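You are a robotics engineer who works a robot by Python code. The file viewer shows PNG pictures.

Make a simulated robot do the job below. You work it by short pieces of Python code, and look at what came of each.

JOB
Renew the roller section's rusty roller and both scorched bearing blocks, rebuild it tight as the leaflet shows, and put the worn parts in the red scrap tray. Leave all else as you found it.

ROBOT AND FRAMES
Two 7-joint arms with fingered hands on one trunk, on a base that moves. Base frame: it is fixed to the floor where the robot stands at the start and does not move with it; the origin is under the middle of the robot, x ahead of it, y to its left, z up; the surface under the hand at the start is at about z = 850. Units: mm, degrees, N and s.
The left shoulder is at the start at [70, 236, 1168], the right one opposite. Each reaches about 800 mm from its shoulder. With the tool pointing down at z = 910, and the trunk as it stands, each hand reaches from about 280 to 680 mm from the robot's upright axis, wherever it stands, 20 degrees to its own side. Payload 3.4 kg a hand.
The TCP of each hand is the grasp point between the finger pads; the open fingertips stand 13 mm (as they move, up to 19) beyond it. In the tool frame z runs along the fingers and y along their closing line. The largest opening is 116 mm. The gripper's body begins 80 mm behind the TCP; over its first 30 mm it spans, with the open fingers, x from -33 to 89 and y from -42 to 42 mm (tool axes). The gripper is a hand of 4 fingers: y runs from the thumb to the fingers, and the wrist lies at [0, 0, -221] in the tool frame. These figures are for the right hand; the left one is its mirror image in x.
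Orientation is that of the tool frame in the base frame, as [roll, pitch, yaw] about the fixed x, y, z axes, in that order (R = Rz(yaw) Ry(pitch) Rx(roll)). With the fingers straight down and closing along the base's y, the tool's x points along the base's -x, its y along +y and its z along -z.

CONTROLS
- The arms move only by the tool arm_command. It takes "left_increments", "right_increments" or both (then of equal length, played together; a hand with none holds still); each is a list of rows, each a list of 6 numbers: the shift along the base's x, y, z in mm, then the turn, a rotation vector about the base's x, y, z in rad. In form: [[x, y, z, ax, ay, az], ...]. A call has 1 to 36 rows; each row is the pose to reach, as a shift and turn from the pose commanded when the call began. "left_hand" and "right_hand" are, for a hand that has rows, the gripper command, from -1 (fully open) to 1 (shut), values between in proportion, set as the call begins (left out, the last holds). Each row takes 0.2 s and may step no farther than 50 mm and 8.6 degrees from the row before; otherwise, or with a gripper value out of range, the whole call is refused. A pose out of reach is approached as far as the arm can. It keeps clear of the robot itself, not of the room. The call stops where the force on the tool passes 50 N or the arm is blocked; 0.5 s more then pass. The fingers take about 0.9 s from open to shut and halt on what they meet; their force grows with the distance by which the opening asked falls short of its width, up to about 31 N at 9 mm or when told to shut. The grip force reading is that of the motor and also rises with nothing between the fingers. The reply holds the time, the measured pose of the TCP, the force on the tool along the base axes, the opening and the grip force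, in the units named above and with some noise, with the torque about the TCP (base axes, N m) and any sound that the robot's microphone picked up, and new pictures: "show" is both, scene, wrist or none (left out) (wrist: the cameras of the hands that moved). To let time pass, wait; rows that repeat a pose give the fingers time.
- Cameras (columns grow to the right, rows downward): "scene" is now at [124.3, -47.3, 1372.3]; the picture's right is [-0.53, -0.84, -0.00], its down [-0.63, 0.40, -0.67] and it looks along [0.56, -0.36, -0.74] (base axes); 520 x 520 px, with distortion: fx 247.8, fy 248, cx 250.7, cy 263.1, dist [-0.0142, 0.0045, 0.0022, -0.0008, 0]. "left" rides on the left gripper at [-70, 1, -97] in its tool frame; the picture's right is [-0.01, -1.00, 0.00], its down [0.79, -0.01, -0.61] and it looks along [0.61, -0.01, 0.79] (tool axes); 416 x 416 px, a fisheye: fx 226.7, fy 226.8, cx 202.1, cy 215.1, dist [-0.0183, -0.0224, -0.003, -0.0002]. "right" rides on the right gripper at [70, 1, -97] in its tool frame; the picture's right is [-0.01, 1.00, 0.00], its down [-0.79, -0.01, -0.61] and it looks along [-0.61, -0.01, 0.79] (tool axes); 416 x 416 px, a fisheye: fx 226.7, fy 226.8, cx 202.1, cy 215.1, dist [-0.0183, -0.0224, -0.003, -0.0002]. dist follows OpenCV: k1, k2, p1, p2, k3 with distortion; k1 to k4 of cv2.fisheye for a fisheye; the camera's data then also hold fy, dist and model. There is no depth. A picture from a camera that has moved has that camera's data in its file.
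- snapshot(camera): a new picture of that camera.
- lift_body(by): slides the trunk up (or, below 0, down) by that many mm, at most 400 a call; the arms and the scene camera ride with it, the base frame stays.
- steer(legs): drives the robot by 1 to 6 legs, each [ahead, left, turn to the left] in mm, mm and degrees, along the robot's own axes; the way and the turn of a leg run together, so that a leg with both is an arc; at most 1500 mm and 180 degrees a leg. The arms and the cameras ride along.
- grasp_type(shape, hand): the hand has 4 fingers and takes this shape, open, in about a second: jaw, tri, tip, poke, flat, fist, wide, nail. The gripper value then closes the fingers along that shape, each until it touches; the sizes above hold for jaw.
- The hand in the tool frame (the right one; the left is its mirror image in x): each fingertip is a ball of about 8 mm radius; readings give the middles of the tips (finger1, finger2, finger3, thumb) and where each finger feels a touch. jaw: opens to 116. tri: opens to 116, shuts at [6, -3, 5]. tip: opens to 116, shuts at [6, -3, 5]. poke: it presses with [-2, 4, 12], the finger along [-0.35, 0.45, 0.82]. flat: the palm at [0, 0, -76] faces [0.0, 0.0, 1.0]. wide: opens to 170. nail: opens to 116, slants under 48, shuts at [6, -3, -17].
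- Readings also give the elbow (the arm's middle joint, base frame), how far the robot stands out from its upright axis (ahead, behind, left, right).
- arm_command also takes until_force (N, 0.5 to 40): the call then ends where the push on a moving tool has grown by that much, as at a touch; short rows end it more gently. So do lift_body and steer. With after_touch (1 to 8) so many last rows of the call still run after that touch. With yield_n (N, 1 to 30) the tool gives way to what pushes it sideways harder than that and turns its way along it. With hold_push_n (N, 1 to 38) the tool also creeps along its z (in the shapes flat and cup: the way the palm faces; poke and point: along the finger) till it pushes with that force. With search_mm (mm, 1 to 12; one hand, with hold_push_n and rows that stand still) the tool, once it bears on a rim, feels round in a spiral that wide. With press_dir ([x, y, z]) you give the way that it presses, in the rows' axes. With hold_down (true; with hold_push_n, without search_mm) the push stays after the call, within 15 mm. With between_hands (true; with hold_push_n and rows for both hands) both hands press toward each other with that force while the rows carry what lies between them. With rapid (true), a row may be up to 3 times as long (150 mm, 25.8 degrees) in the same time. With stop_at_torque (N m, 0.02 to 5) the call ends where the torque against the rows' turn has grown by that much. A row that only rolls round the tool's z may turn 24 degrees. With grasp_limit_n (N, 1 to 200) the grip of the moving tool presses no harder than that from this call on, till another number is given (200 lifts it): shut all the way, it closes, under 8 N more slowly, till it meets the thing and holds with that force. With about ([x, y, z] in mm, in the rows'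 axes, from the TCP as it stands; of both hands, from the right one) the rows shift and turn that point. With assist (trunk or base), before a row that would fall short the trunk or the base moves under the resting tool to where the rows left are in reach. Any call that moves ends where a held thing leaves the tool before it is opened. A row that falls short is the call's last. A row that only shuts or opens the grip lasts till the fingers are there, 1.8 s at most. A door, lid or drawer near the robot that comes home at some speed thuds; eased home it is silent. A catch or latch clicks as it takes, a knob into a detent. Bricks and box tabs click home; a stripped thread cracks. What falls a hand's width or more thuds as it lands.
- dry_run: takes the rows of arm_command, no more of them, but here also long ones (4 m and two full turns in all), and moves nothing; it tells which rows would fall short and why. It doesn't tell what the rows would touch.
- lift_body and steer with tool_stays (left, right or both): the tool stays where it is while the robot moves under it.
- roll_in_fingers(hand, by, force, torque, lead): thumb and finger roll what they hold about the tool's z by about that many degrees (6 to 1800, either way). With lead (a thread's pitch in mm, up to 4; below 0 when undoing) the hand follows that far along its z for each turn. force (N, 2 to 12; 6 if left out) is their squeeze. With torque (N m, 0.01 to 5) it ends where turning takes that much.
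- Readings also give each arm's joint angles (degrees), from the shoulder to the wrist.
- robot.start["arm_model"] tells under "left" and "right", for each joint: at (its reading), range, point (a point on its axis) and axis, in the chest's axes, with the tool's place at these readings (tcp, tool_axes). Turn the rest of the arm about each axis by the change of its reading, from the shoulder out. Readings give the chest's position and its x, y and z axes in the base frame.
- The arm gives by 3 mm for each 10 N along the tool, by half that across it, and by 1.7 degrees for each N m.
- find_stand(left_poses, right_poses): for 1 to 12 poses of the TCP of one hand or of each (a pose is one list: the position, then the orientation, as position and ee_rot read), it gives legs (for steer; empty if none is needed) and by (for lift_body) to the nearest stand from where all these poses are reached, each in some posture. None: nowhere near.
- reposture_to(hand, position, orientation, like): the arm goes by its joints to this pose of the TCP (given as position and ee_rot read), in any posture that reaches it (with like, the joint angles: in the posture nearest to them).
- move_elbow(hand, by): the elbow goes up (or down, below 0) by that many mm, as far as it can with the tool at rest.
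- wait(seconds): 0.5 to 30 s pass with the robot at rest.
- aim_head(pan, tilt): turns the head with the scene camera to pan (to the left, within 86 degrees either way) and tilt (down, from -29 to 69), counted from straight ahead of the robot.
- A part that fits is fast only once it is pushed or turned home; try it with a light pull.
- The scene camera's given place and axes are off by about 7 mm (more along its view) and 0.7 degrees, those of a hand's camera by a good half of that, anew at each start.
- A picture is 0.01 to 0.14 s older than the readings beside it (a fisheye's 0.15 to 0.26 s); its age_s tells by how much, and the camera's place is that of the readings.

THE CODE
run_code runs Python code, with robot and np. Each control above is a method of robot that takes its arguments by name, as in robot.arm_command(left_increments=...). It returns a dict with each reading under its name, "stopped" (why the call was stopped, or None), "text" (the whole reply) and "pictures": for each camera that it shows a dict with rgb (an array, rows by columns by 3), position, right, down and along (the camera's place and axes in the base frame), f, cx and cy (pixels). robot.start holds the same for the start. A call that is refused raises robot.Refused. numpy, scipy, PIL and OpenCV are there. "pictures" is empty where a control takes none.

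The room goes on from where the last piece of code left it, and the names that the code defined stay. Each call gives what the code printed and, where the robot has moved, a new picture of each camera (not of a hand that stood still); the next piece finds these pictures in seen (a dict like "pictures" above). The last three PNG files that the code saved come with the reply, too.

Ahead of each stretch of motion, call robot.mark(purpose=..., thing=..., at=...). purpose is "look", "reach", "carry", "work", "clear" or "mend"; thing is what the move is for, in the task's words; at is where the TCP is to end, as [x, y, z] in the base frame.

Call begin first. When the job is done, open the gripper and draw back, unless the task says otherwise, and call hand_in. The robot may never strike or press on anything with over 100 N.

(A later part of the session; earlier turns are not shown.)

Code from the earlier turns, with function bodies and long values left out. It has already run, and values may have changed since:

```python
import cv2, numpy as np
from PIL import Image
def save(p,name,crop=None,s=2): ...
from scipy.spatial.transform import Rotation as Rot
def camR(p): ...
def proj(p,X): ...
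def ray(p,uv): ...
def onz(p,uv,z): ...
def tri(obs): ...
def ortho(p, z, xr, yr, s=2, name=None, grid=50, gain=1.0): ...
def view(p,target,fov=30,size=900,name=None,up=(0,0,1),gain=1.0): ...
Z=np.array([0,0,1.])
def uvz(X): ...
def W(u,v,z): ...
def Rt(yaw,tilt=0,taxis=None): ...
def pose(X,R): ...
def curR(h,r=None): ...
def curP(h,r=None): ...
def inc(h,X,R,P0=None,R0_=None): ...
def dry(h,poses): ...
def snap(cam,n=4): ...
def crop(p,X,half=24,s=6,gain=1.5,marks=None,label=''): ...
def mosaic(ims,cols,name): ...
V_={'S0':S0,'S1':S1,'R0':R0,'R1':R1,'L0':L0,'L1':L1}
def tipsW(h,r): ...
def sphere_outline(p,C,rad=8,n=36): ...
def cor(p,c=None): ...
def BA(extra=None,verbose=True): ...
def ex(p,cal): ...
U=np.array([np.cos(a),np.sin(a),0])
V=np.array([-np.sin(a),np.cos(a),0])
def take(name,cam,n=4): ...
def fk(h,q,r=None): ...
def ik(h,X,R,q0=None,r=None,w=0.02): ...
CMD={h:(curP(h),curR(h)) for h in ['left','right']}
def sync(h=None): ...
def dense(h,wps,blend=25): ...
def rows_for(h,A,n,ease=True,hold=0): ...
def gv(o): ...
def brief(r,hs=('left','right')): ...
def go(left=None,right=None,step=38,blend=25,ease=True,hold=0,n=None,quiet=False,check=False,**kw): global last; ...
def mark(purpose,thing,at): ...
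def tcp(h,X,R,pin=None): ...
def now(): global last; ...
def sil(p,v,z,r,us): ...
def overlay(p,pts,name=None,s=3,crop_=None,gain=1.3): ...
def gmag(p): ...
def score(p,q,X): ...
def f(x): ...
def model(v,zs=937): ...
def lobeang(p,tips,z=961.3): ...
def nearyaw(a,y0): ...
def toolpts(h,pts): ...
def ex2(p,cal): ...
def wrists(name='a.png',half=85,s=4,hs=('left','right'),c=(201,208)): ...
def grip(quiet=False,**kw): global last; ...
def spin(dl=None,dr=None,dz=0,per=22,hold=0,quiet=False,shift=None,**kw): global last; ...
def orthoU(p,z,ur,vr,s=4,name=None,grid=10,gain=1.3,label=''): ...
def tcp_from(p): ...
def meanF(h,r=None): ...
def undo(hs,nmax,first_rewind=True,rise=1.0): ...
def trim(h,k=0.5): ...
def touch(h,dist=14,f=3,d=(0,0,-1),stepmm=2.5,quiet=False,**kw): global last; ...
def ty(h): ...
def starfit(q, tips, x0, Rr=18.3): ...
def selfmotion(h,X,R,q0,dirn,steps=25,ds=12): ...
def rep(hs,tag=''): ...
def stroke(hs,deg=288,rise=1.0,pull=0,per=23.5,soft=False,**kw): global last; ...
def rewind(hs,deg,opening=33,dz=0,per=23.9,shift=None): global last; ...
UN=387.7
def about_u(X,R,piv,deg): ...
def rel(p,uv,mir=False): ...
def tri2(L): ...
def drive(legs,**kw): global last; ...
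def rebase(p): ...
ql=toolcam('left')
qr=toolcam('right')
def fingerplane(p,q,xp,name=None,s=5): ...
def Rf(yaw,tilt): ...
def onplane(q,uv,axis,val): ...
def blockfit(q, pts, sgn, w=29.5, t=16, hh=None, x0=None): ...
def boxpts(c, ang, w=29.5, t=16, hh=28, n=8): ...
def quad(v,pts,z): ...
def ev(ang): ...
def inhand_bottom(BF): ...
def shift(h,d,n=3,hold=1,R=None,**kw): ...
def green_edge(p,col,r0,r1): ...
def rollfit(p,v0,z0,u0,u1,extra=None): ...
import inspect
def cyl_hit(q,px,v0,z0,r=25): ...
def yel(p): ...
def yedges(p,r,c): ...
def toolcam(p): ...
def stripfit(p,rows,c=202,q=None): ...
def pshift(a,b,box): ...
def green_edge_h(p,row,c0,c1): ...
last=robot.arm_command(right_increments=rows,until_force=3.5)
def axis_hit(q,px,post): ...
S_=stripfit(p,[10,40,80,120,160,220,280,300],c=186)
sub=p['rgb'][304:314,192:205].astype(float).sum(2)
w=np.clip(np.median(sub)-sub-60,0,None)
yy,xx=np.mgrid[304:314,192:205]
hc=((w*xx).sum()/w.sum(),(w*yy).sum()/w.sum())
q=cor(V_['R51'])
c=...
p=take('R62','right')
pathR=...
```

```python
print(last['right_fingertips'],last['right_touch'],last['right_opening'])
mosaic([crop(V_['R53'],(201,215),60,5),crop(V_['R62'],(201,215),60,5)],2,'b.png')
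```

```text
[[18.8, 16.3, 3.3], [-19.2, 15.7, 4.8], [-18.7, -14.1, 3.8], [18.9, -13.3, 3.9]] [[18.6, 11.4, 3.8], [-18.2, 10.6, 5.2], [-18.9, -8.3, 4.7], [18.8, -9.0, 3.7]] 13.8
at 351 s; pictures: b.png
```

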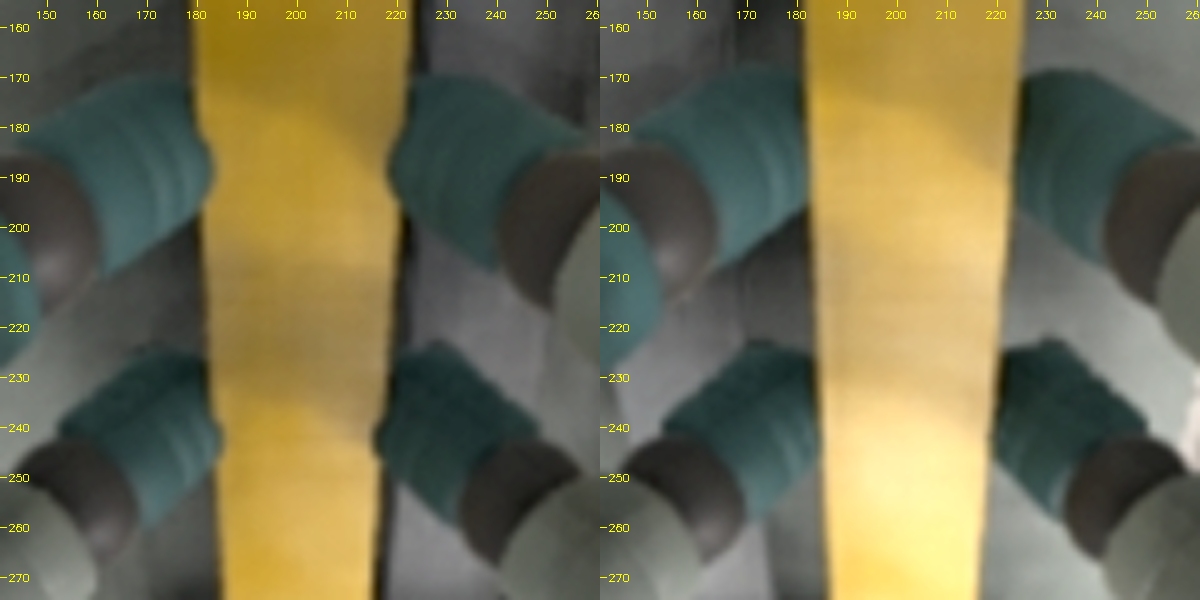

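```python
CMD['right']=(W(527,-884.4,872.6),Rt(351.9))
mark('carry','near strip',W(UN-1.5,-280.5,964))
go(right=pathR,hold=1)
p=take('R63','right'); l=take('L63','left'); s=take('S63','scene'); print(stripfit(p,[10,40,80,120,160,280,310,335]))
print(uvz(tcp_from(p)[0]),uvz(tcp_from(l)[0]))
mosaic([crop(p,(201,325),30,10),crop(l,(203,200),30,10)],2,'b.png')
mosaic([crop(s,W(388.3,-77.7,950),20,15),crop(s,W(387.1,-477.8,950),20,15)],2,'a.png')
Image.fromarray(cv2.resize(V_['L60']['rgb'][150:350,150:260],None,fx=5,fy=5,interpolation=cv2.INTER_CUBIC)).save('c.png')
```

```text
!! off by 3.3 right
t 356.2 stopped: None
right uvz [ 386.7 -278.3  961.6] rot [-179.9, 0.1, 81.2] F [-0.5, -0.4, -2.0] T [-0.04, -0.01, 0.01] open 14.2 grip 20.0 q [102.4, 19.1, -80.5, 115.6, -73.5, 96.9, -80.5]
  | right_touch: [[18.8, 11.8, 3.9], [-17.3, 11.2, 4.6], [-19.1, -9.2, 4.4], [17.2, -8.0, 4.5]]
  | right joints allow a turn about the tool's z of: [300.0, -90.0]
[[ 104.3    3.3    0.5]
 [  89.3    3.     0.8]
 [  71.2    2.5    0.5]
 [  53.3    2.2    0.9]
 [  34.1    1.6    1.1]
 [ -59.1   -0.3    3.1]
 [-104.6   -1.6    2.3]
 [-165.9   -3.3    2.2]]
[ 388.5 -279.3  963.3] [ 387.1  -50.2 1003.8]
at 356 s; pictures: scene, right, b.png, a.png, c.png
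```

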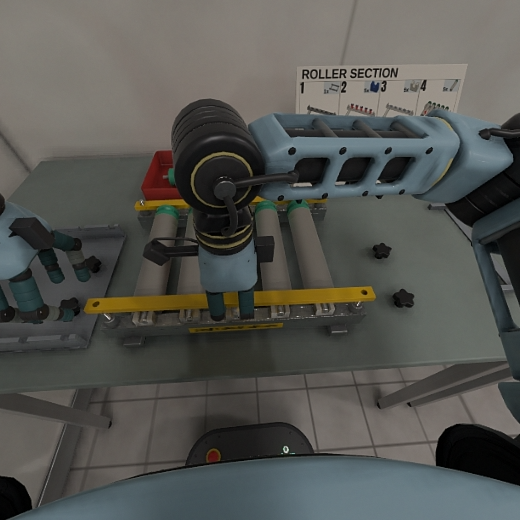

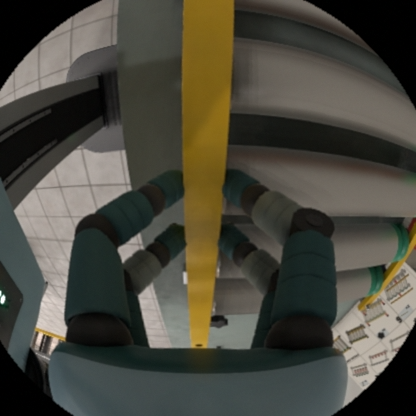

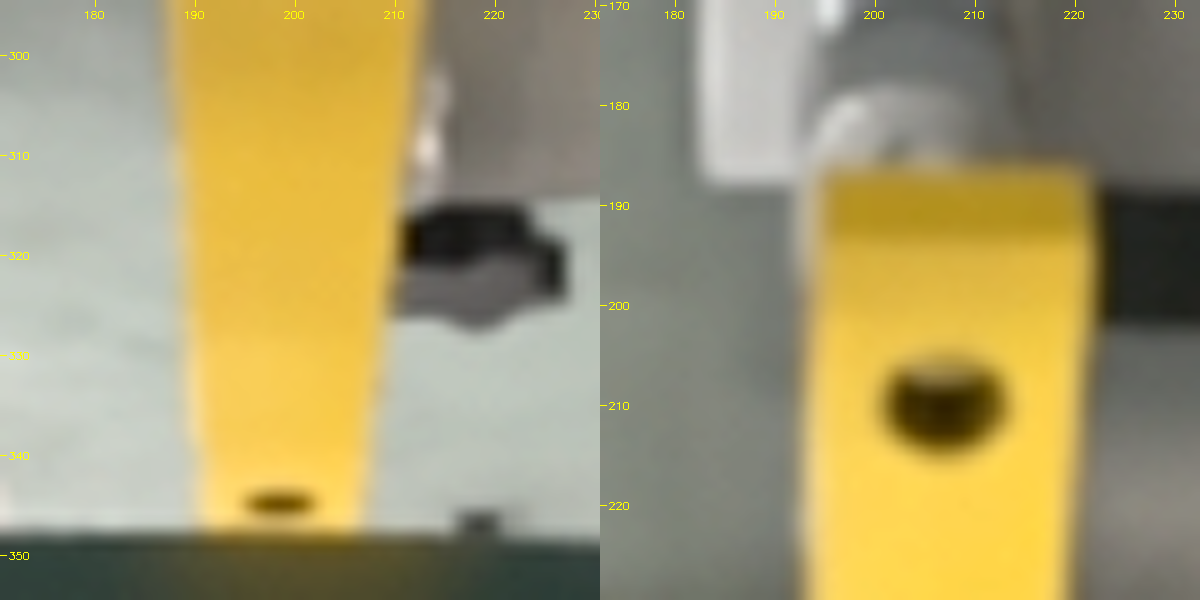

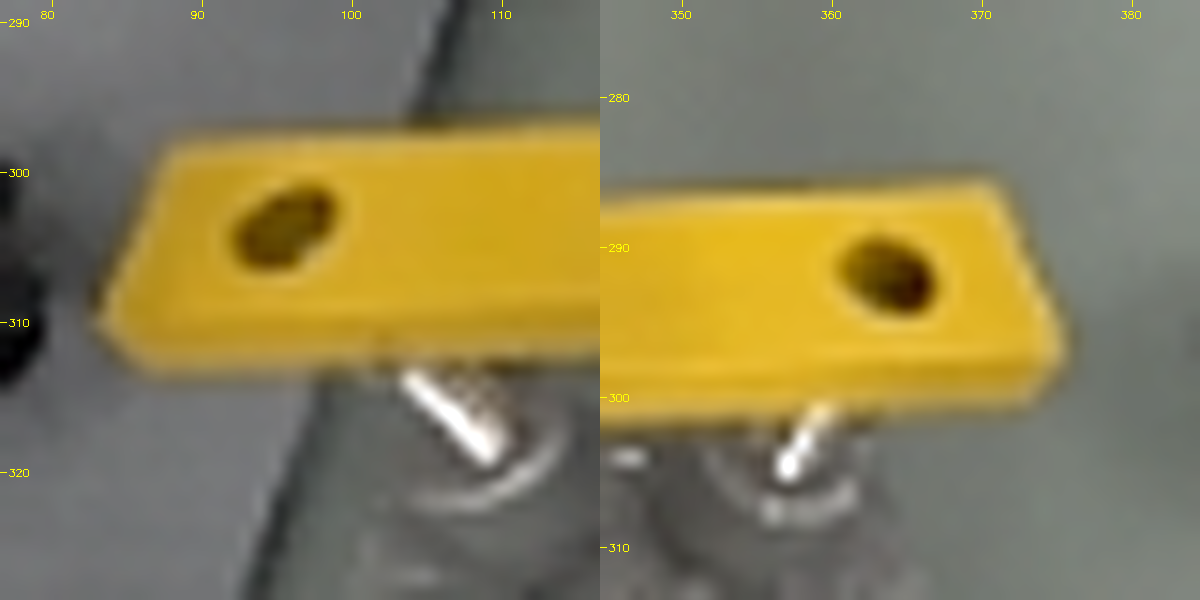

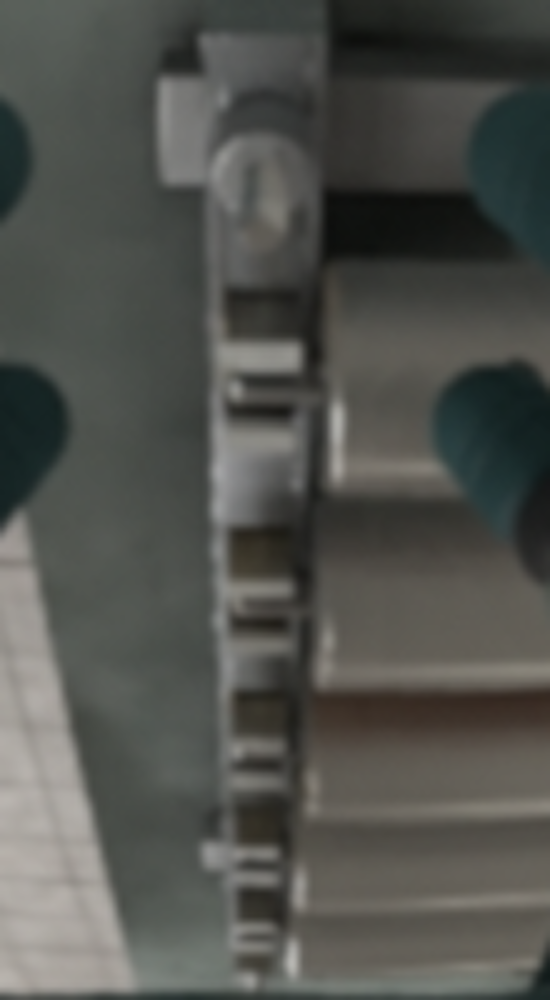

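```python
l=V_['L63']; l0=V_['L60']; s=V_['S63']; q=cor(l0)
sh=pshift(l0,l,(170,140,235,178))[0]; print(sh, pshift(l0,l,(150,60,300,140)))
print('post',uvz(onz(q,(201.8,184.9),924)))
print('rail',[uvz(onz(q,(150+c/5-.4,150+r/5-.4),922)) for c,r in [(262,357),(260,588),(258,645),(257,750),(257,782),(256,877),(256,943)]])
a,b=yedges(l,198,207)
for z in (961,963,965):
    A,B=onz(q,np.array((a,198))-sh,z),onz(q,np.array((b,198))-sh,z)
    print(z,np.linalg.norm(A-B).round(2),'hole',uvz(onz(q,np.array((206.8,209.9))-sh,z)))
pts=[]; c=206
for r in (225,260,290,340):
    a,b=yedges(l,r,c); c=int((a+b)/2); pts.append(uvz(onz(q,np.array(((a+b)/2,r))-sh,962)))
print(np.array(pts))
qs=cor(s); q0=cor(V_['S60'])
print(pshift(V_['S60'],s,(100,330,370,380)))
mosaic([crop(V_['S60'],(107,316),14,20),crop(V_['S60'],(356,302),14,20)],2,'a.png')
PL=onz(qs,(107.3,316.8),924); PR=onz(qs,(356.9,303.0),924); print(uvz(PL),uvz(PR))
for z in (960,962,964): print(z,'L',uvz(onz(qs,(95.4,303.7),z)-PL),'R',uvz(onz(qs,(363.7,291.9),z)-PR))
```

```text
[1.5138823 1.1961476] (array([1.331893 , 1.3442711], dtype=float32), 0.9221870737364647)
post [385.9 -77.4 924. ]
rail [array([ 386.3, -120.1,  922. ]), array([ 386.2, -192.5,  922. ]), array([ 385.8, -216. ,  922. ]), array([ 385.6, -269.2,  922. ]), array([ 385.7, -288.8,  922. ]), array([ 385.4, -361. ,  922. ]), array([ 385.5, -429.5,  922. ])]
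961 20.4 hole [388.9 -77.1 961. ]
963 20.11 hole [388.9 -75.7 963. ]
965 19.82 hole [388.8 -74.2 965. ]
[[ 388.9  -91.   962. ]
 [ 388.1 -132.3  962. ]
 [ 387.5 -181.2  962. ]
 [ 384.5 -331.1  962. ]]
(array([0.48128232, 0.14170915], dtype=float32), 0.8015987069039)
[389.2 -76.4 924. ] [ 386.3 -478.2  924. ]
960 L [ 3.8  2.2 36. ] R [-0.6  2.  36. ]
962 L [ 2.6  0.9 38. ] R [-1.7  3.1 38. ]
964 L [ 1.4 -0.4 40. ] R [-2.8  4.3 40. ]
at 356 s; pictures: a.png
```

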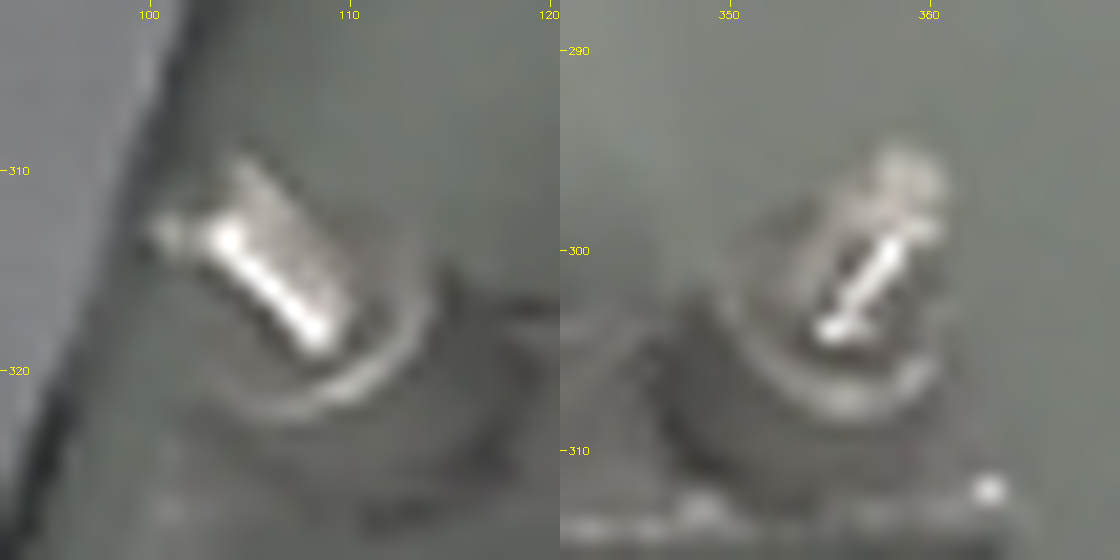

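```python
X,R=CMD['right']; Q=Rot.from_rotvec([0,0,0.013])
go(right=[(X-0.2*U-0.7*V-5*Z,Q*R)],n=2,hold=1)
l=take('L64','left'); p=take('R64','right'); s=take('S64','scene'); q=cor(V_['L60']); sh=pshift(V_['L60'],l,(170,140,235,176))[0]; print(sh)
pts=[]; c=203
for r in (196,225,260,290,340):
    a,b=yedges(l,r,c); c=int((a+b)/2); pts.append(uvz(onz(q,np.array(((a+b)/2,r))-sh,957)))
print(np.array(pts))
mosaic([crop(l,(203,200),30,10)],1,'b.png')
mosaic([crop(s,(102,310),20,15),crop(s,(360,298),20,15)],2,'a.png')
```

```text
!! off by 3.7 right
t 357.1 stopped: None
right uvz [ 388.2 -278.8  957.2] rot [179.8, 0.3, 82.0] F [0.0, 0.0, -2.3] T [0.01, 0.02, 0.02] open 14.2 grip 20.1 q [102.1, 19.3, -80.9, 116.1, -74.2, 96.6, -81.3]
  | right_touch: [[19.2, 12.4, 3.6], [-18.2, 10.8, 5.3], [-20.0, -8.9, 4.4], [18.4, -7.9, 4.0]]
  | right joints allow a turn about the tool's z of: [300.0, -90.0]
[1.4555873 1.3145833]
[[ 387.7  -67.1  957. ]
 [ 387.3  -95.   957. ]
 [ 387.  -137.7  957. ]
 [ 386.7 -188.3  957. ]
 [ 385.2 -343.3  957. ]]
at 357 s; pictures: scene, right, b.png, a.png
```

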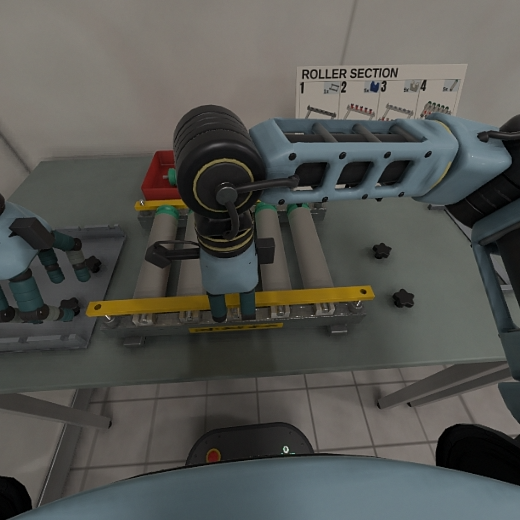

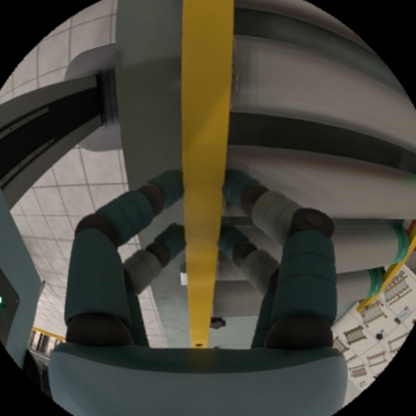

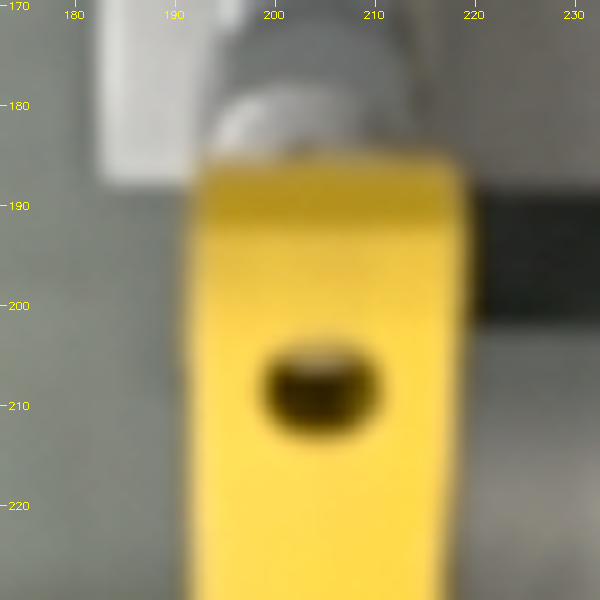

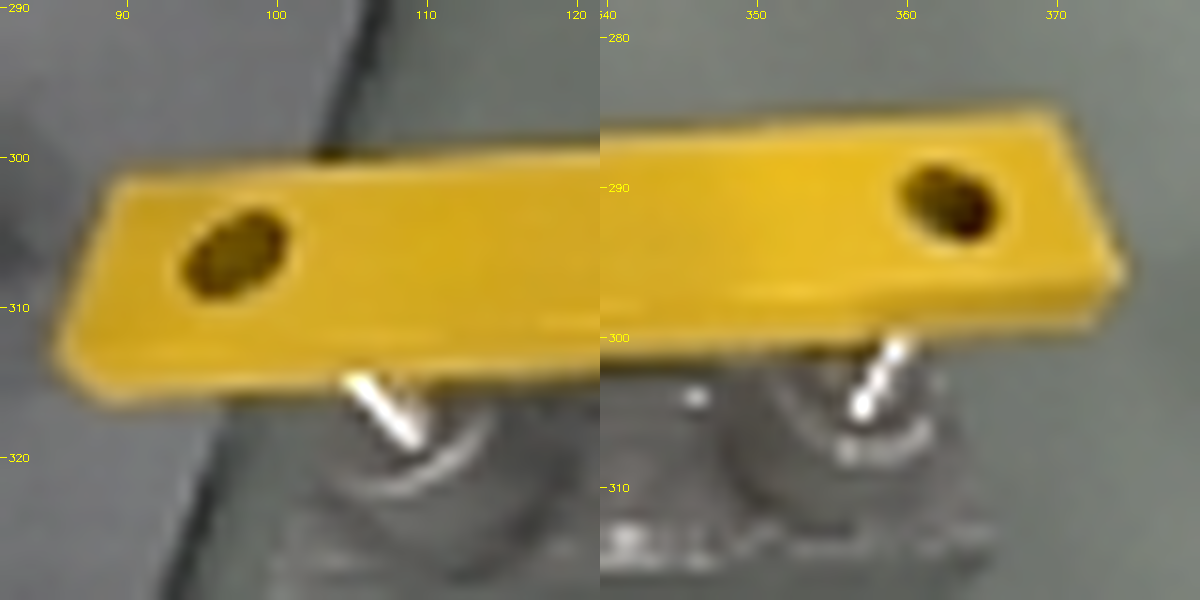

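```python
l=V_['L64']; s=V_['S64']; a,b=yedges(l,197,205)
for z in (955,957,959):
    A,B=onz(q,np.array((a,197))-sh,z),onz(q,np.array((b,197))-sh,z)
    print(z,np.linalg.norm(A-B).round(2),'hole',uvz(onz(q,np.array((204.7,208.2))-sh,z)))
qs=cor(s); PL=onz(qs,(107.5,316.8),924); PR=onz(qs,(356.9,303.0),924)
for z in (955,957,959,961): print(z,'L',uvz(onz(qs,(97.2,306.5),z)-PL),'R',uvz(onz(qs,(362.8,291.0),z)-PR))
print(stripfit(V_['R64'],[10,40,80,120,160,280,310,335]),uvz(tcp_from(V_['R64'])[0]),tcp_from(V_['R64'])[1].as_euler('xyz',degrees=True))
```

```text
955 20.81 hole [387.3 -79.6 955. ]
957 20.52 hole [387.3 -78.2 957. ]
959 20.23 hole [387.3 -76.8 959. ]
955 L [ 1.8  1.7 31. ] R [ 4. -0. 31.]
957 L [ 0.7  0.4 33. ] R [ 2.8  1.1 33. ]
959 L [-0.5 -0.9 35. ] R [ 1.7  2.3 35. ]
961 L [-1.6 -2.2 37. ] R [ 0.5  3.4 37. ]
[[ 104.2    3.2    0.2]
 [  89.2    2.9    0. ]
 [  71.2    2.5    0.8]
 [  53.4    2.1    0.5]
 [  34.4    1.4    0.5]
 [ -58.    -0.3    2.3]
 [-103.6   -1.5    1.8]
 [-168.2   -3.3    3.1]] [ 388.6 -281.2  958.5] [179.92261072   0.19380458  82.00400646]
at 357 s; pictures: none, as the robot has not moved
```

```python
rows=[]
for i in range(1,9):
    d=-0.8*U+np.array([0,0,-2.0*i]); rows.append([float(t) for t in d]+[0,0,0])
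last=robot.arm_command(right_increments=rows,until_force=3.5)
CMD['right']=(curP('right'),CMD['right'][1]); brief(last,['right'])
l=take('L65','left'); p=take('R65','right'); s=take('S65','scene'); print(uvz(tcp_from(p)[0]))
print(stripfit(p,[10,80,160,310,335]))
mosaic([crop(p,(201,325),30,10),crop(l,(203,200),30,10)],2,'b.png')
mosaic([crop(s,(102,310),20,15),crop(s,(360,298),20,15)],2,'a.png')
```

```text
t 358.8 stopped: stopped in row 6 (right hand): the force on the tool changed by as much as was asked; the commanded pose now lies on the row's line, as far along as the tool got
right uvz [ 386.9 -277.6  951.5] rot [179.7, 0.3, 82.0] F [-0.1, 0.1, -1.5] T [0.01, -0.01, -0.04] open 14.1 grip 20.6 q [101.4, 19.3, -81.6, 116.7, -75.1, 96.0, -80.9]
  | right_touch: [[18.4, 11.7, 3.3], [-18.6, 10.6, 4.8], [-20.0, -8.8, 4.1], [18.7, -9.2, 3.6]]
  | right joints allow a turn about the tool's z of: [300.0, -90.0]
  | stopped in row 6 (right hand): the force on the tool changed by as much as was asked; the commanded pose now lies on the row's line, as far along as the tool got
[ 387.3 -280.5  950.9]
[[ 104.2    3.     0.3]
 [  71.2    2.2    0.3]
 [  35.3    1.6   -1.7]
 [-100.6   -1.7    0.1]
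 [-167.7   -3.6    2.9]]
at 359 s; pictures: scene, right, b.png, a.png
```

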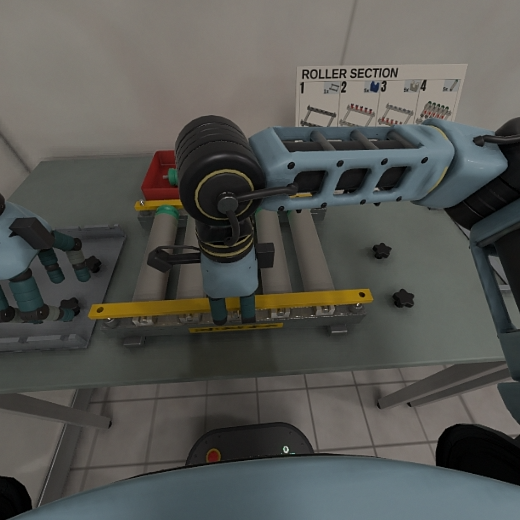

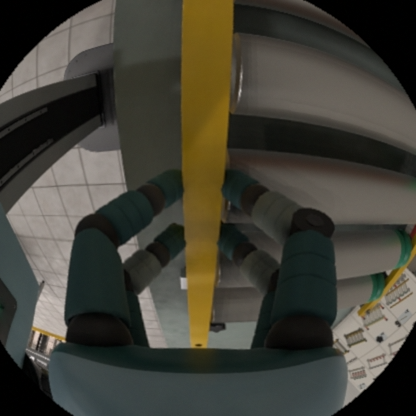

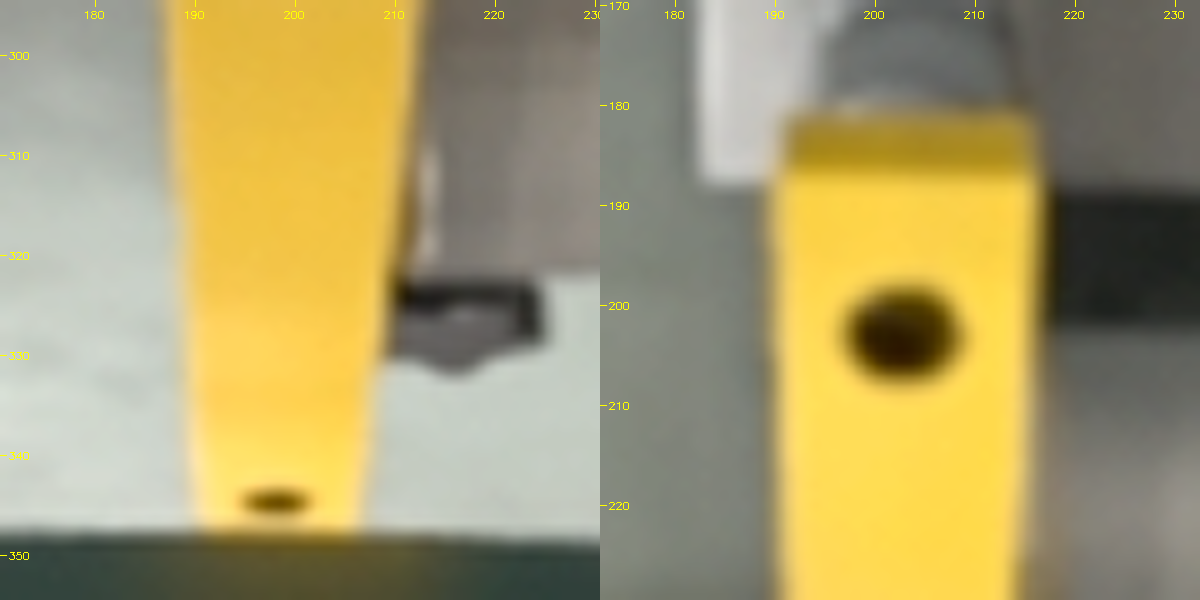

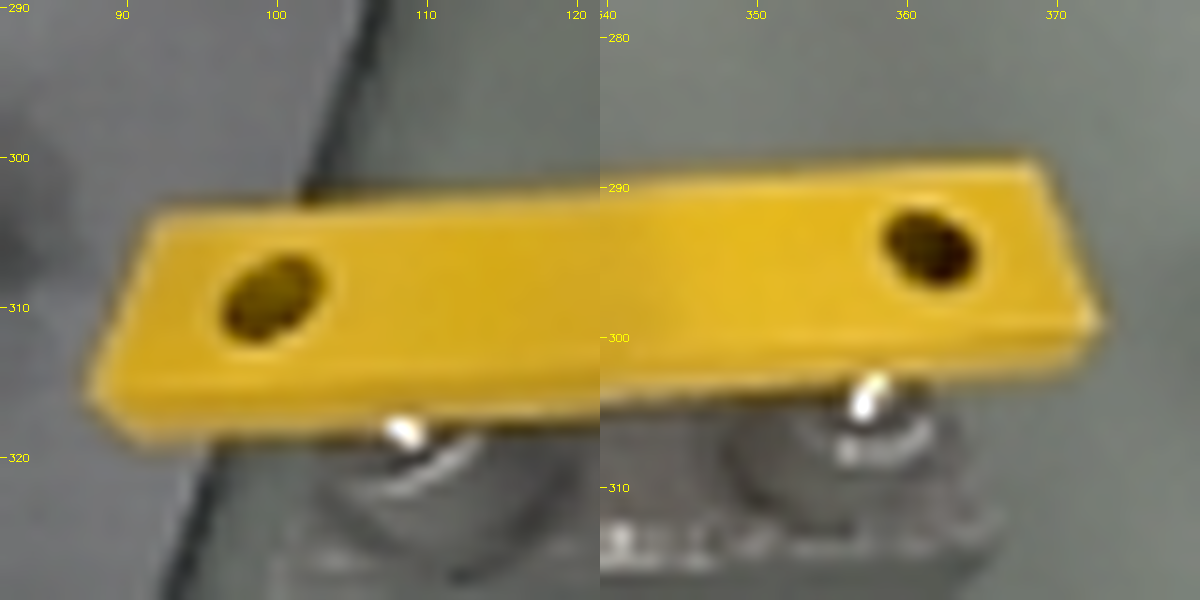

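```python
mark('clear','near strip',CMD['right'][0])
grip(right_hand=gv(27))
l=take('L66','left'); p=take('R66','right'); s=take('S66','scene')
mosaic([crop(p,(201,325),30,10),crop(l,(203,200),30,10)],2,'b.png')
mosaic([crop(s,(102,310),20,15),crop(s,(360,298),20,15)],2,'a.png')
print([x for x in last['text'].split('\n') if 'sound' in x or 'hear' in x])
```

```text
t 360.2 stopped: None
right uvz [ 387.3 -277.8  951.3] rot [179.7, 0.3, 82.0] F [0.0, 0.5, 0.1] T [-0.02, -0.05, 0.0] open 29.9 grip 0.0 q [101.3, 19.4, -81.7, 116.7, -75.2, 96.0, -81.0]
  | left_mean force: [0.11, -0.08, -0.24]
  | right_mean force: [-0.29, -0.1, 0.2]
  | right_touch: [[14.5, 26.8, 12.6], [-13.4, 26.8, 14.1], -, -]
  | right joints allow a turn about the tool's z of: [300.0, -90.0]
[]
at 360 s; pictures: scene, right, b.png, a.png
```

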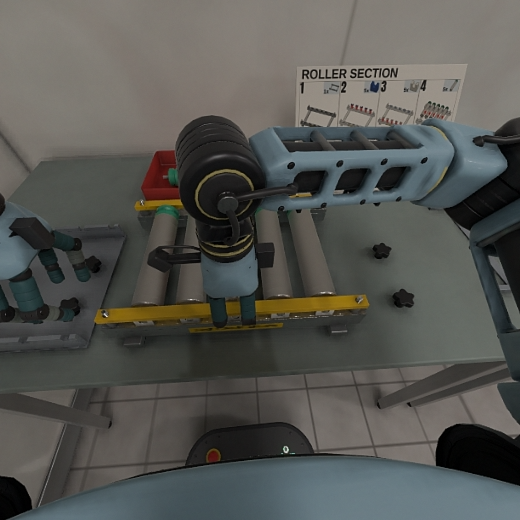

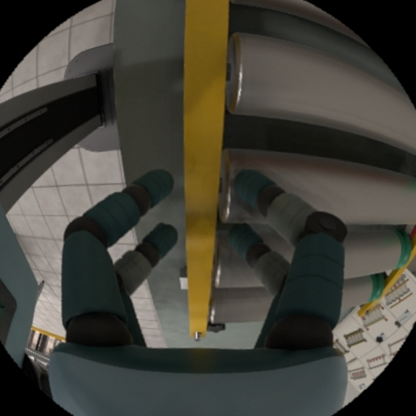

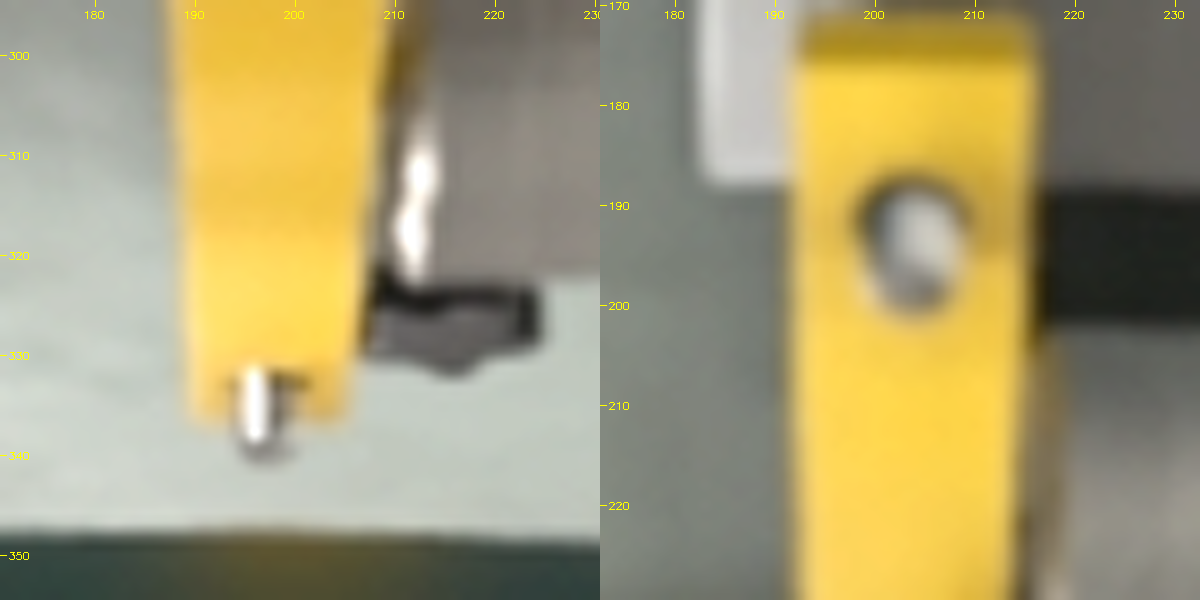

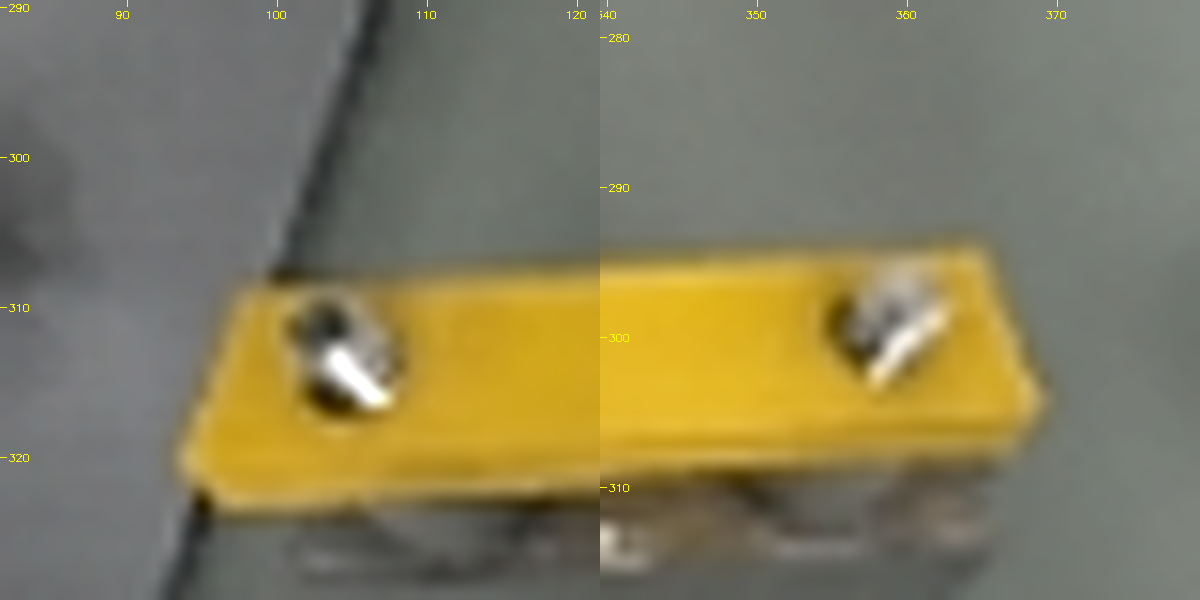

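```python
l=V_['L66']; s=V_['S60']
a=orthoU(l,879.5,(415,485),(0,70),s=8,gain=2.0,label='NL L66'); b=orthoU(l,879.5,(510,580),(-10,60),s=8,gain=2.0,label='FL L66')
c=orthoU(s,874.5,(393,463),(-641,-571),s=8,gain=2.0,label='NR S60'); d=orthoU(s,874.5,(505,575),(-636,-566),s=8,gain=2.0,label='FR S60')
mosaic([a,b,c,d],2,'a.png')
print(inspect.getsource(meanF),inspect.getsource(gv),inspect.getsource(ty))
for k in ('L3','R3','L4','R4','L5','R5','L6','R6','L7','R7','L8','R8','L9','R9'):
    X,R=tcp_from(V_[k]); print(k,uvz(X),R.as_euler('xyz',degrees=True).round(1))
```

```text
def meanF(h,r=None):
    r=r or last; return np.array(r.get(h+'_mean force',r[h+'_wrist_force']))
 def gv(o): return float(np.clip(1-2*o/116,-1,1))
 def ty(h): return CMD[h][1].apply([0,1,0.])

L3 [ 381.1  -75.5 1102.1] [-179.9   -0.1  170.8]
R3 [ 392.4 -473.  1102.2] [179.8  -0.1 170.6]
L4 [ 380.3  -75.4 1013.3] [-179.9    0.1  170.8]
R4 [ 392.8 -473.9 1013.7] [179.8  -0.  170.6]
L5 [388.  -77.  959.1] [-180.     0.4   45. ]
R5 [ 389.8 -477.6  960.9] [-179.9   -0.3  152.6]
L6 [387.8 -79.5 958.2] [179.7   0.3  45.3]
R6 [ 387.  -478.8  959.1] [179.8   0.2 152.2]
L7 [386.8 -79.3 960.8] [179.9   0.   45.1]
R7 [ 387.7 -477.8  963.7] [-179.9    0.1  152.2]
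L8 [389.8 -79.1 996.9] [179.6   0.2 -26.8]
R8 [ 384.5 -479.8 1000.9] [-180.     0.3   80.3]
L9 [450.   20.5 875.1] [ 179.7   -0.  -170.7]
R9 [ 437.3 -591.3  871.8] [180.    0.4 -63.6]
at 360 s; pictures: a.png
```

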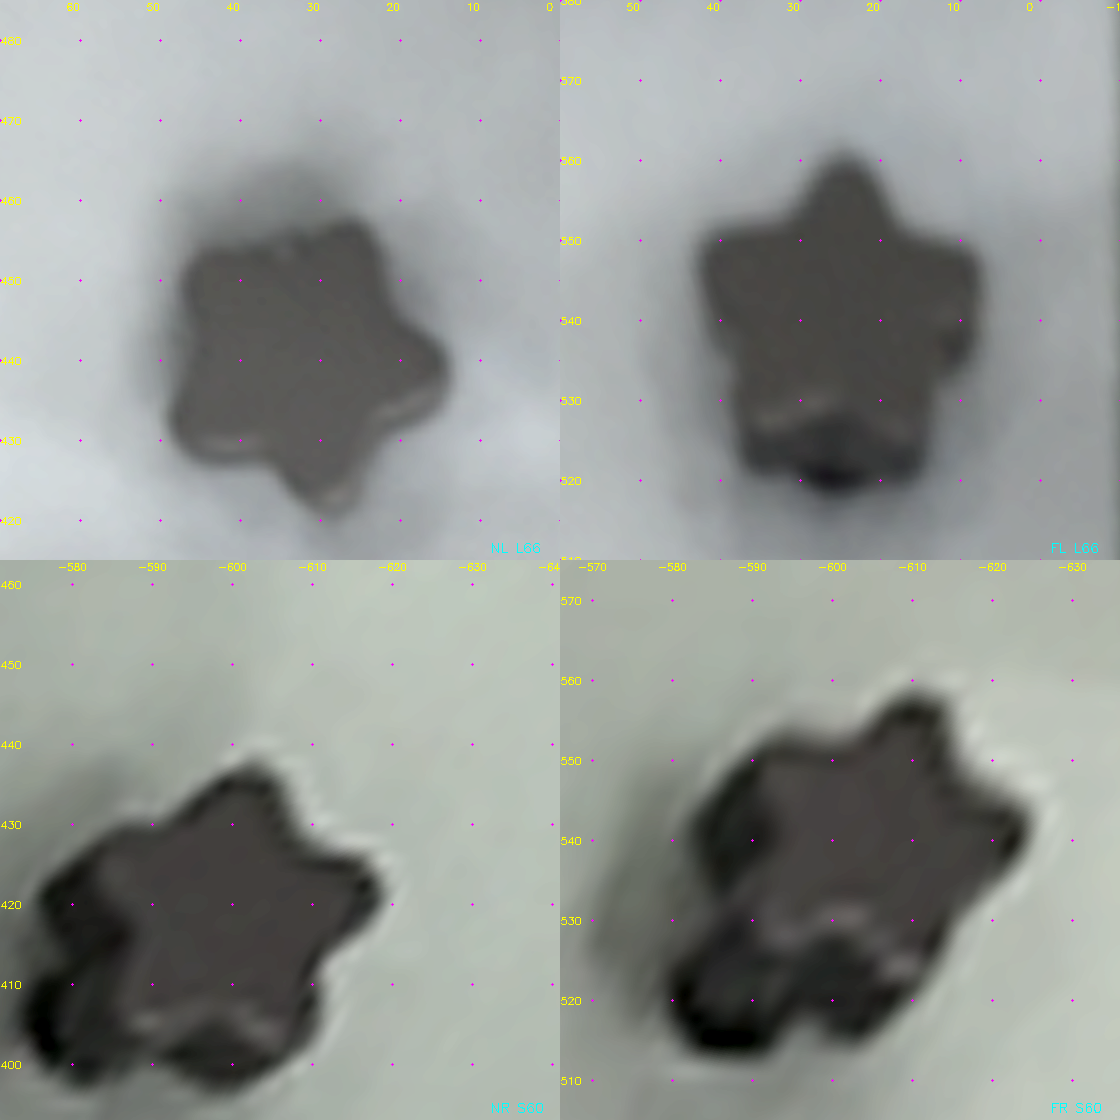

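```python
CMD['right']=(W(387.3,-279.5,951),Rot.from_euler('xyz',[179.8,0.3,82.0],degrees=True))
CMD['left']=(W(386.6,-50.5,1004.5),Rot.from_euler('xyz',[179.4,0,-99.2],degrees=True))
pathR=[(W(387,-280,990),Rt(442)),(W(412,-545,990),Rt(448)),(W(419,-600,955),Rt(449.6)),(W(419,-600,912),Rt(449.6))]
pathL=[(W(430,15,985),Rt(310)),(W(441,32.5,955),Rt(327.8)),(W(441,32.5,917),Rt(327.8))]
go(right=pathR,left=pathL,check=True)
```

```text
13 rows: ['every row is in reach']
at 360 s; pictures: scene
```

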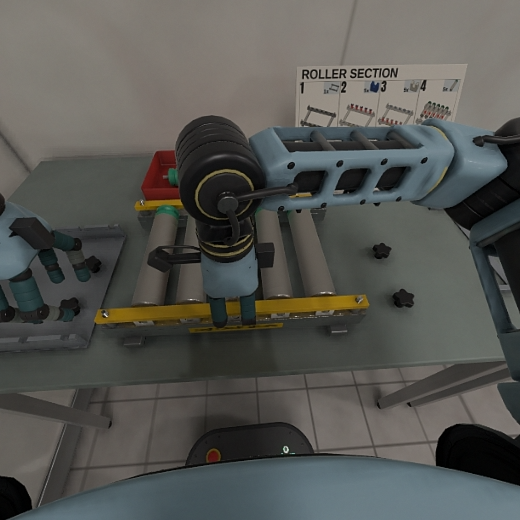

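```python
mark('reach','near star knobs',W(419,-600,912))
go(right=pathR,left=pathL,left_hand=gv(36),right_hand=gv(36),hold=1)
l=take('L67','left'); p=take('R67','right')
print(uvz(tcp_from(l)[0]),uvz(tcp_from(p)[0]))
mosaic([crop(l,(202,170),45,7,gain=2),crop(p,(202,170),45,7,gain=2)],2,'a.png')
```

```text
t 364.2 stopped: None
left uvz [441.8  30.4 916.8] rot [179.9, 0.2, -32.4] F [0.1, -0.4, 0.0] T [-0.01, -0.01, 0.0] open 35.8 grip 0.0 q [100.6, 80.3, -89.4, 124.6, -82.0, 98.1, 110.2]
right uvz [ 418.7 -599.2  911.4] rot [-179.9, 0.1, 89.4] F [0.1, -0.1, 0.3] T [0.0, 0.02, 0.02] open 35.9 grip 0.0 q [84.0, 88.7, -72.6, 132.6, -82.4, 98.5, -142.8]
  | left joints allow a turn about the tool's z of: [280.0, -60.0]
  | right joints allow a turn about the tool's z of: [310.0, -20.0]
[441.5  30.  916.1] [ 419.3 -600.7  910.1]
at 364 s; pictures: scene, right, left, a.png
```

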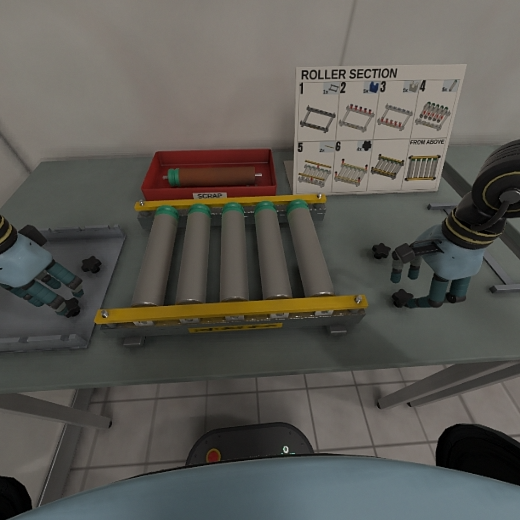

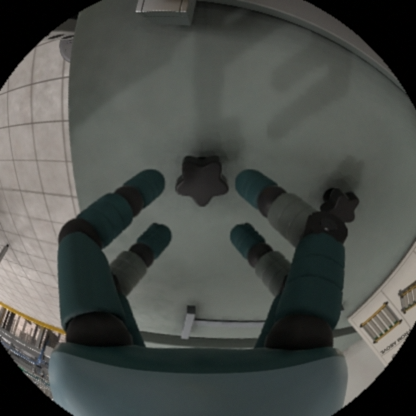

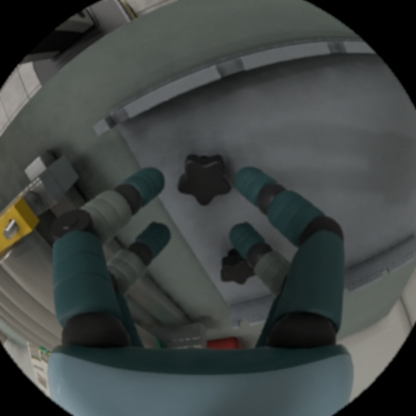

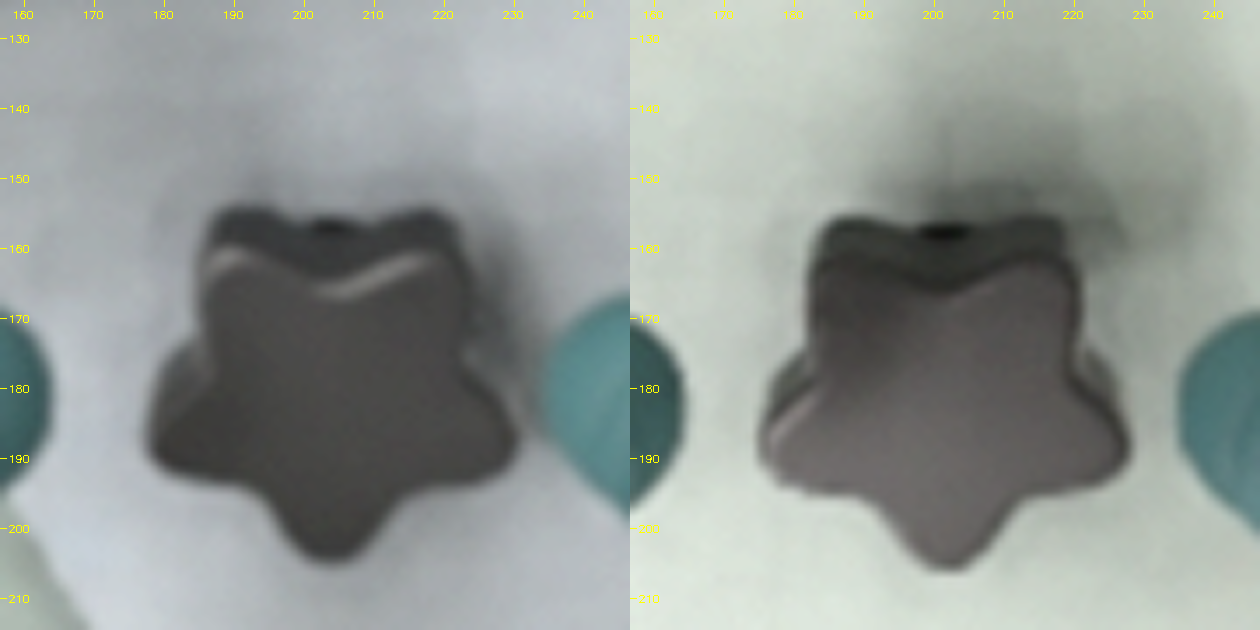

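```python
tl=[(203.8,204.8),(230.4,188.7),(219.5,160.5),(188,160.3),(177.5,188.8)]
tr=[(202.2,206.2),(228,189.6),(217.5,161.7),(185.5,161.8),(175.0,189.6)]
print(starfit(ql,tl,[0,0,37]),starfit(qr,tr,[0,0,37]))
for q,t,z in ((ql,tl,916.4-879.5),(qr,tr,910.8-874.5)):
    X=np.array([onz(q,x,z) for x in t]); print(X.mean(0),np.linalg.norm(X-X.mean(0),axis=1))
mosaic([crop(V_[k],(202,208),45,6,gain=2,label=k) for k in ('L6','R6','L8','R8')],2,'a.png')
```

```text
(array([-1. , -2. , 37.3]), np.float64(19.1), array([ -26.8, -172.8]), array([ 0.1,  0.1, -1. ,  0.2,  1. , -0.3, -1. , -0.1,  0.8,  0. ])) (array([ 3.2,  0.3, 36.6]), np.float64(36.1), array([  1.9, -54.6]), array([-0.2,  1. ,  0.2, -0.7, -0.5,  0.2,  0.3,  0.1,  0.1, -0.6]))
[-1.11867354 -2.05506569 36.9       ] [19.08875388 19.02308216 18.12138871 18.35741268 18.85301379]
[ 2.31478595  0.25392624 36.3       ] [19.33607629 18.68738274 18.1873941  18.19520547 18.92319046]
at 364 s; pictures: a.png
```

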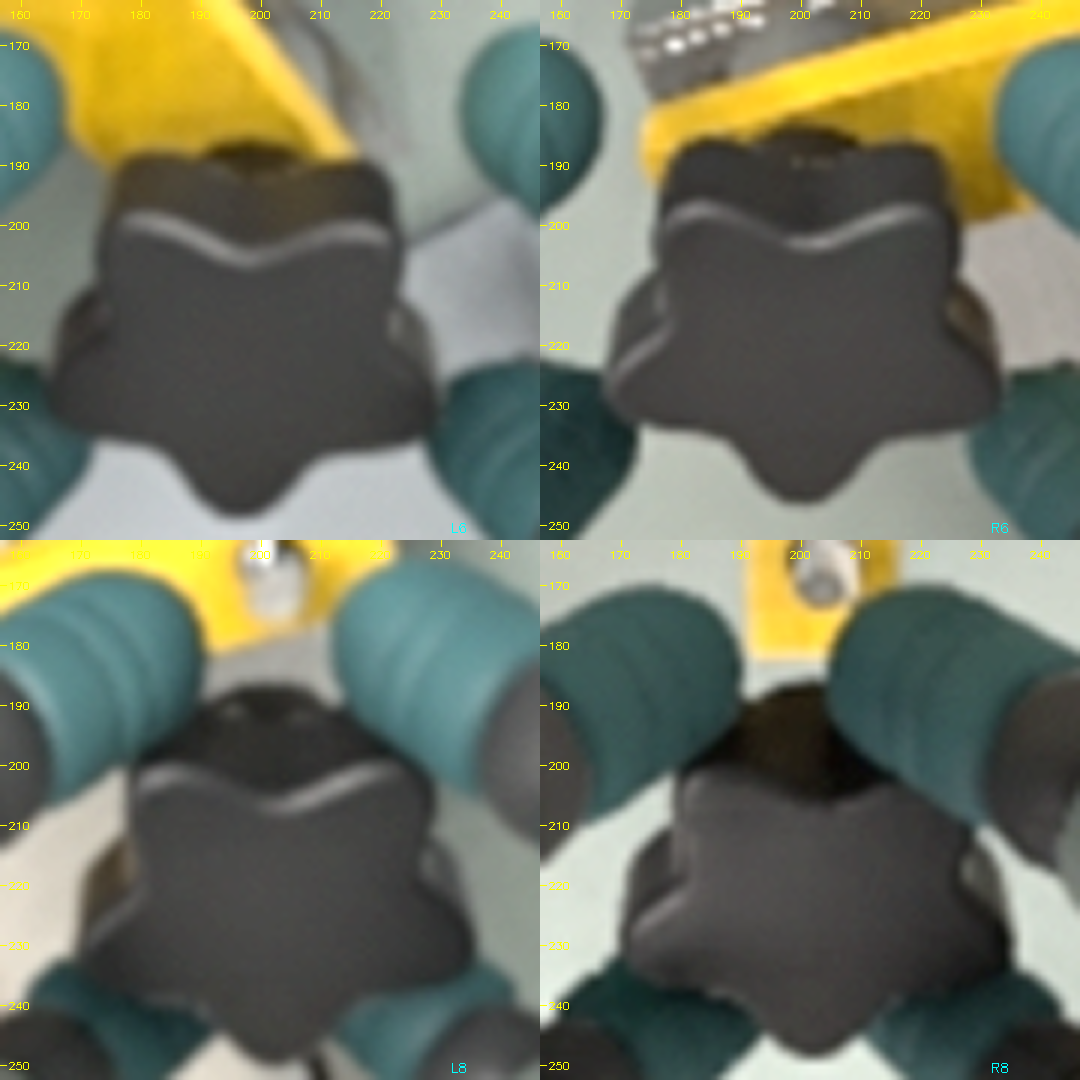

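```python
def knobpos(q,t,z):
    X=np.array([onz(q,x,z) for x in t]); c=X.mean(0); d=X-c
    return c.round(1),np.linalg.norm(d,axis=1).mean().round(2),round(np.degrees(np.angle(np.exp(5j*np.arctan2(d[:,1],d[:,0])).sum())/5),1)
print('L8',knobpos(ql,[(202,249.5),(235.3,232.5),(226,199.7),(180,200.5),(169.5,233.5)],-3))
print('R8',knobpos(qr,[(202.3,248.7),(235,231.5),(225,199.7),(180.5,199.7),(170,231.5)],-3))
print(knobpos(ql,tl,36.9),knobpos(qr,tr,36.3))
tg={}
for h,d in (('left',[-1.1,-2.05,39.9]),('right',[2.3,0.25,39.3])):
    X,R=CMD[h]; tg[h]=[(X+R.apply([d[0],d[1],15]),R),(X+R.apply(d),R)]
mark('reach','near star knobs',tg['right'][-1][0])
go(**tg,n=4,hold=1,blend=8)
l=take('L68','left'); p=take('R68','right')
mosaic([crop(l,(202,208),45,7,gain=2),crop(p,(202,208),45,7,gain=2)],2,'a.png')
```

```text
L8 (array([ 3.2, -1.1, -3. ]), np.float64(19.22), np.float64(-0.5))
R8 (array([-0.4,  0.9, -3. ]), np.float64(18.76), np.float64(-35.8))
(array([-1.1, -2.1, 36.9]), np.float64(18.69), np.float64(-0.5)) (array([ 2.3,  0.3, 36.3]), np.float64(18.67), np.float64(35.8))
t 365.4 stopped: None
left uvz [439.2  33.9 877.3] rot [179.9, 0.2, -32.5] F [0.6, -0.2, 0.3] T [0.01, 0.0, 0.01] open 35.8 grip 0.1 q [95.8, 81.9, -92.1, 125.6, -86.9, 92.6, 109.2]
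right uvz [ 419.  -596.5  872.8] rot [-179.9, 0.2, 89.4] F [0.6, -0.6, -0.2] T [0.0, 0.0, 0.05] open 35.9 grip 0.1 q [79.4, 89.3, -75.9, 133.8, -87.7, 92.7, -142.7]
  | left joints allow a turn about the tool's z of: [280.0, -60.0]
  | right joints allow a turn about the tool's z of: [310.0, -30.0]
at 365 s; pictures: scene, right, left, a.png
```

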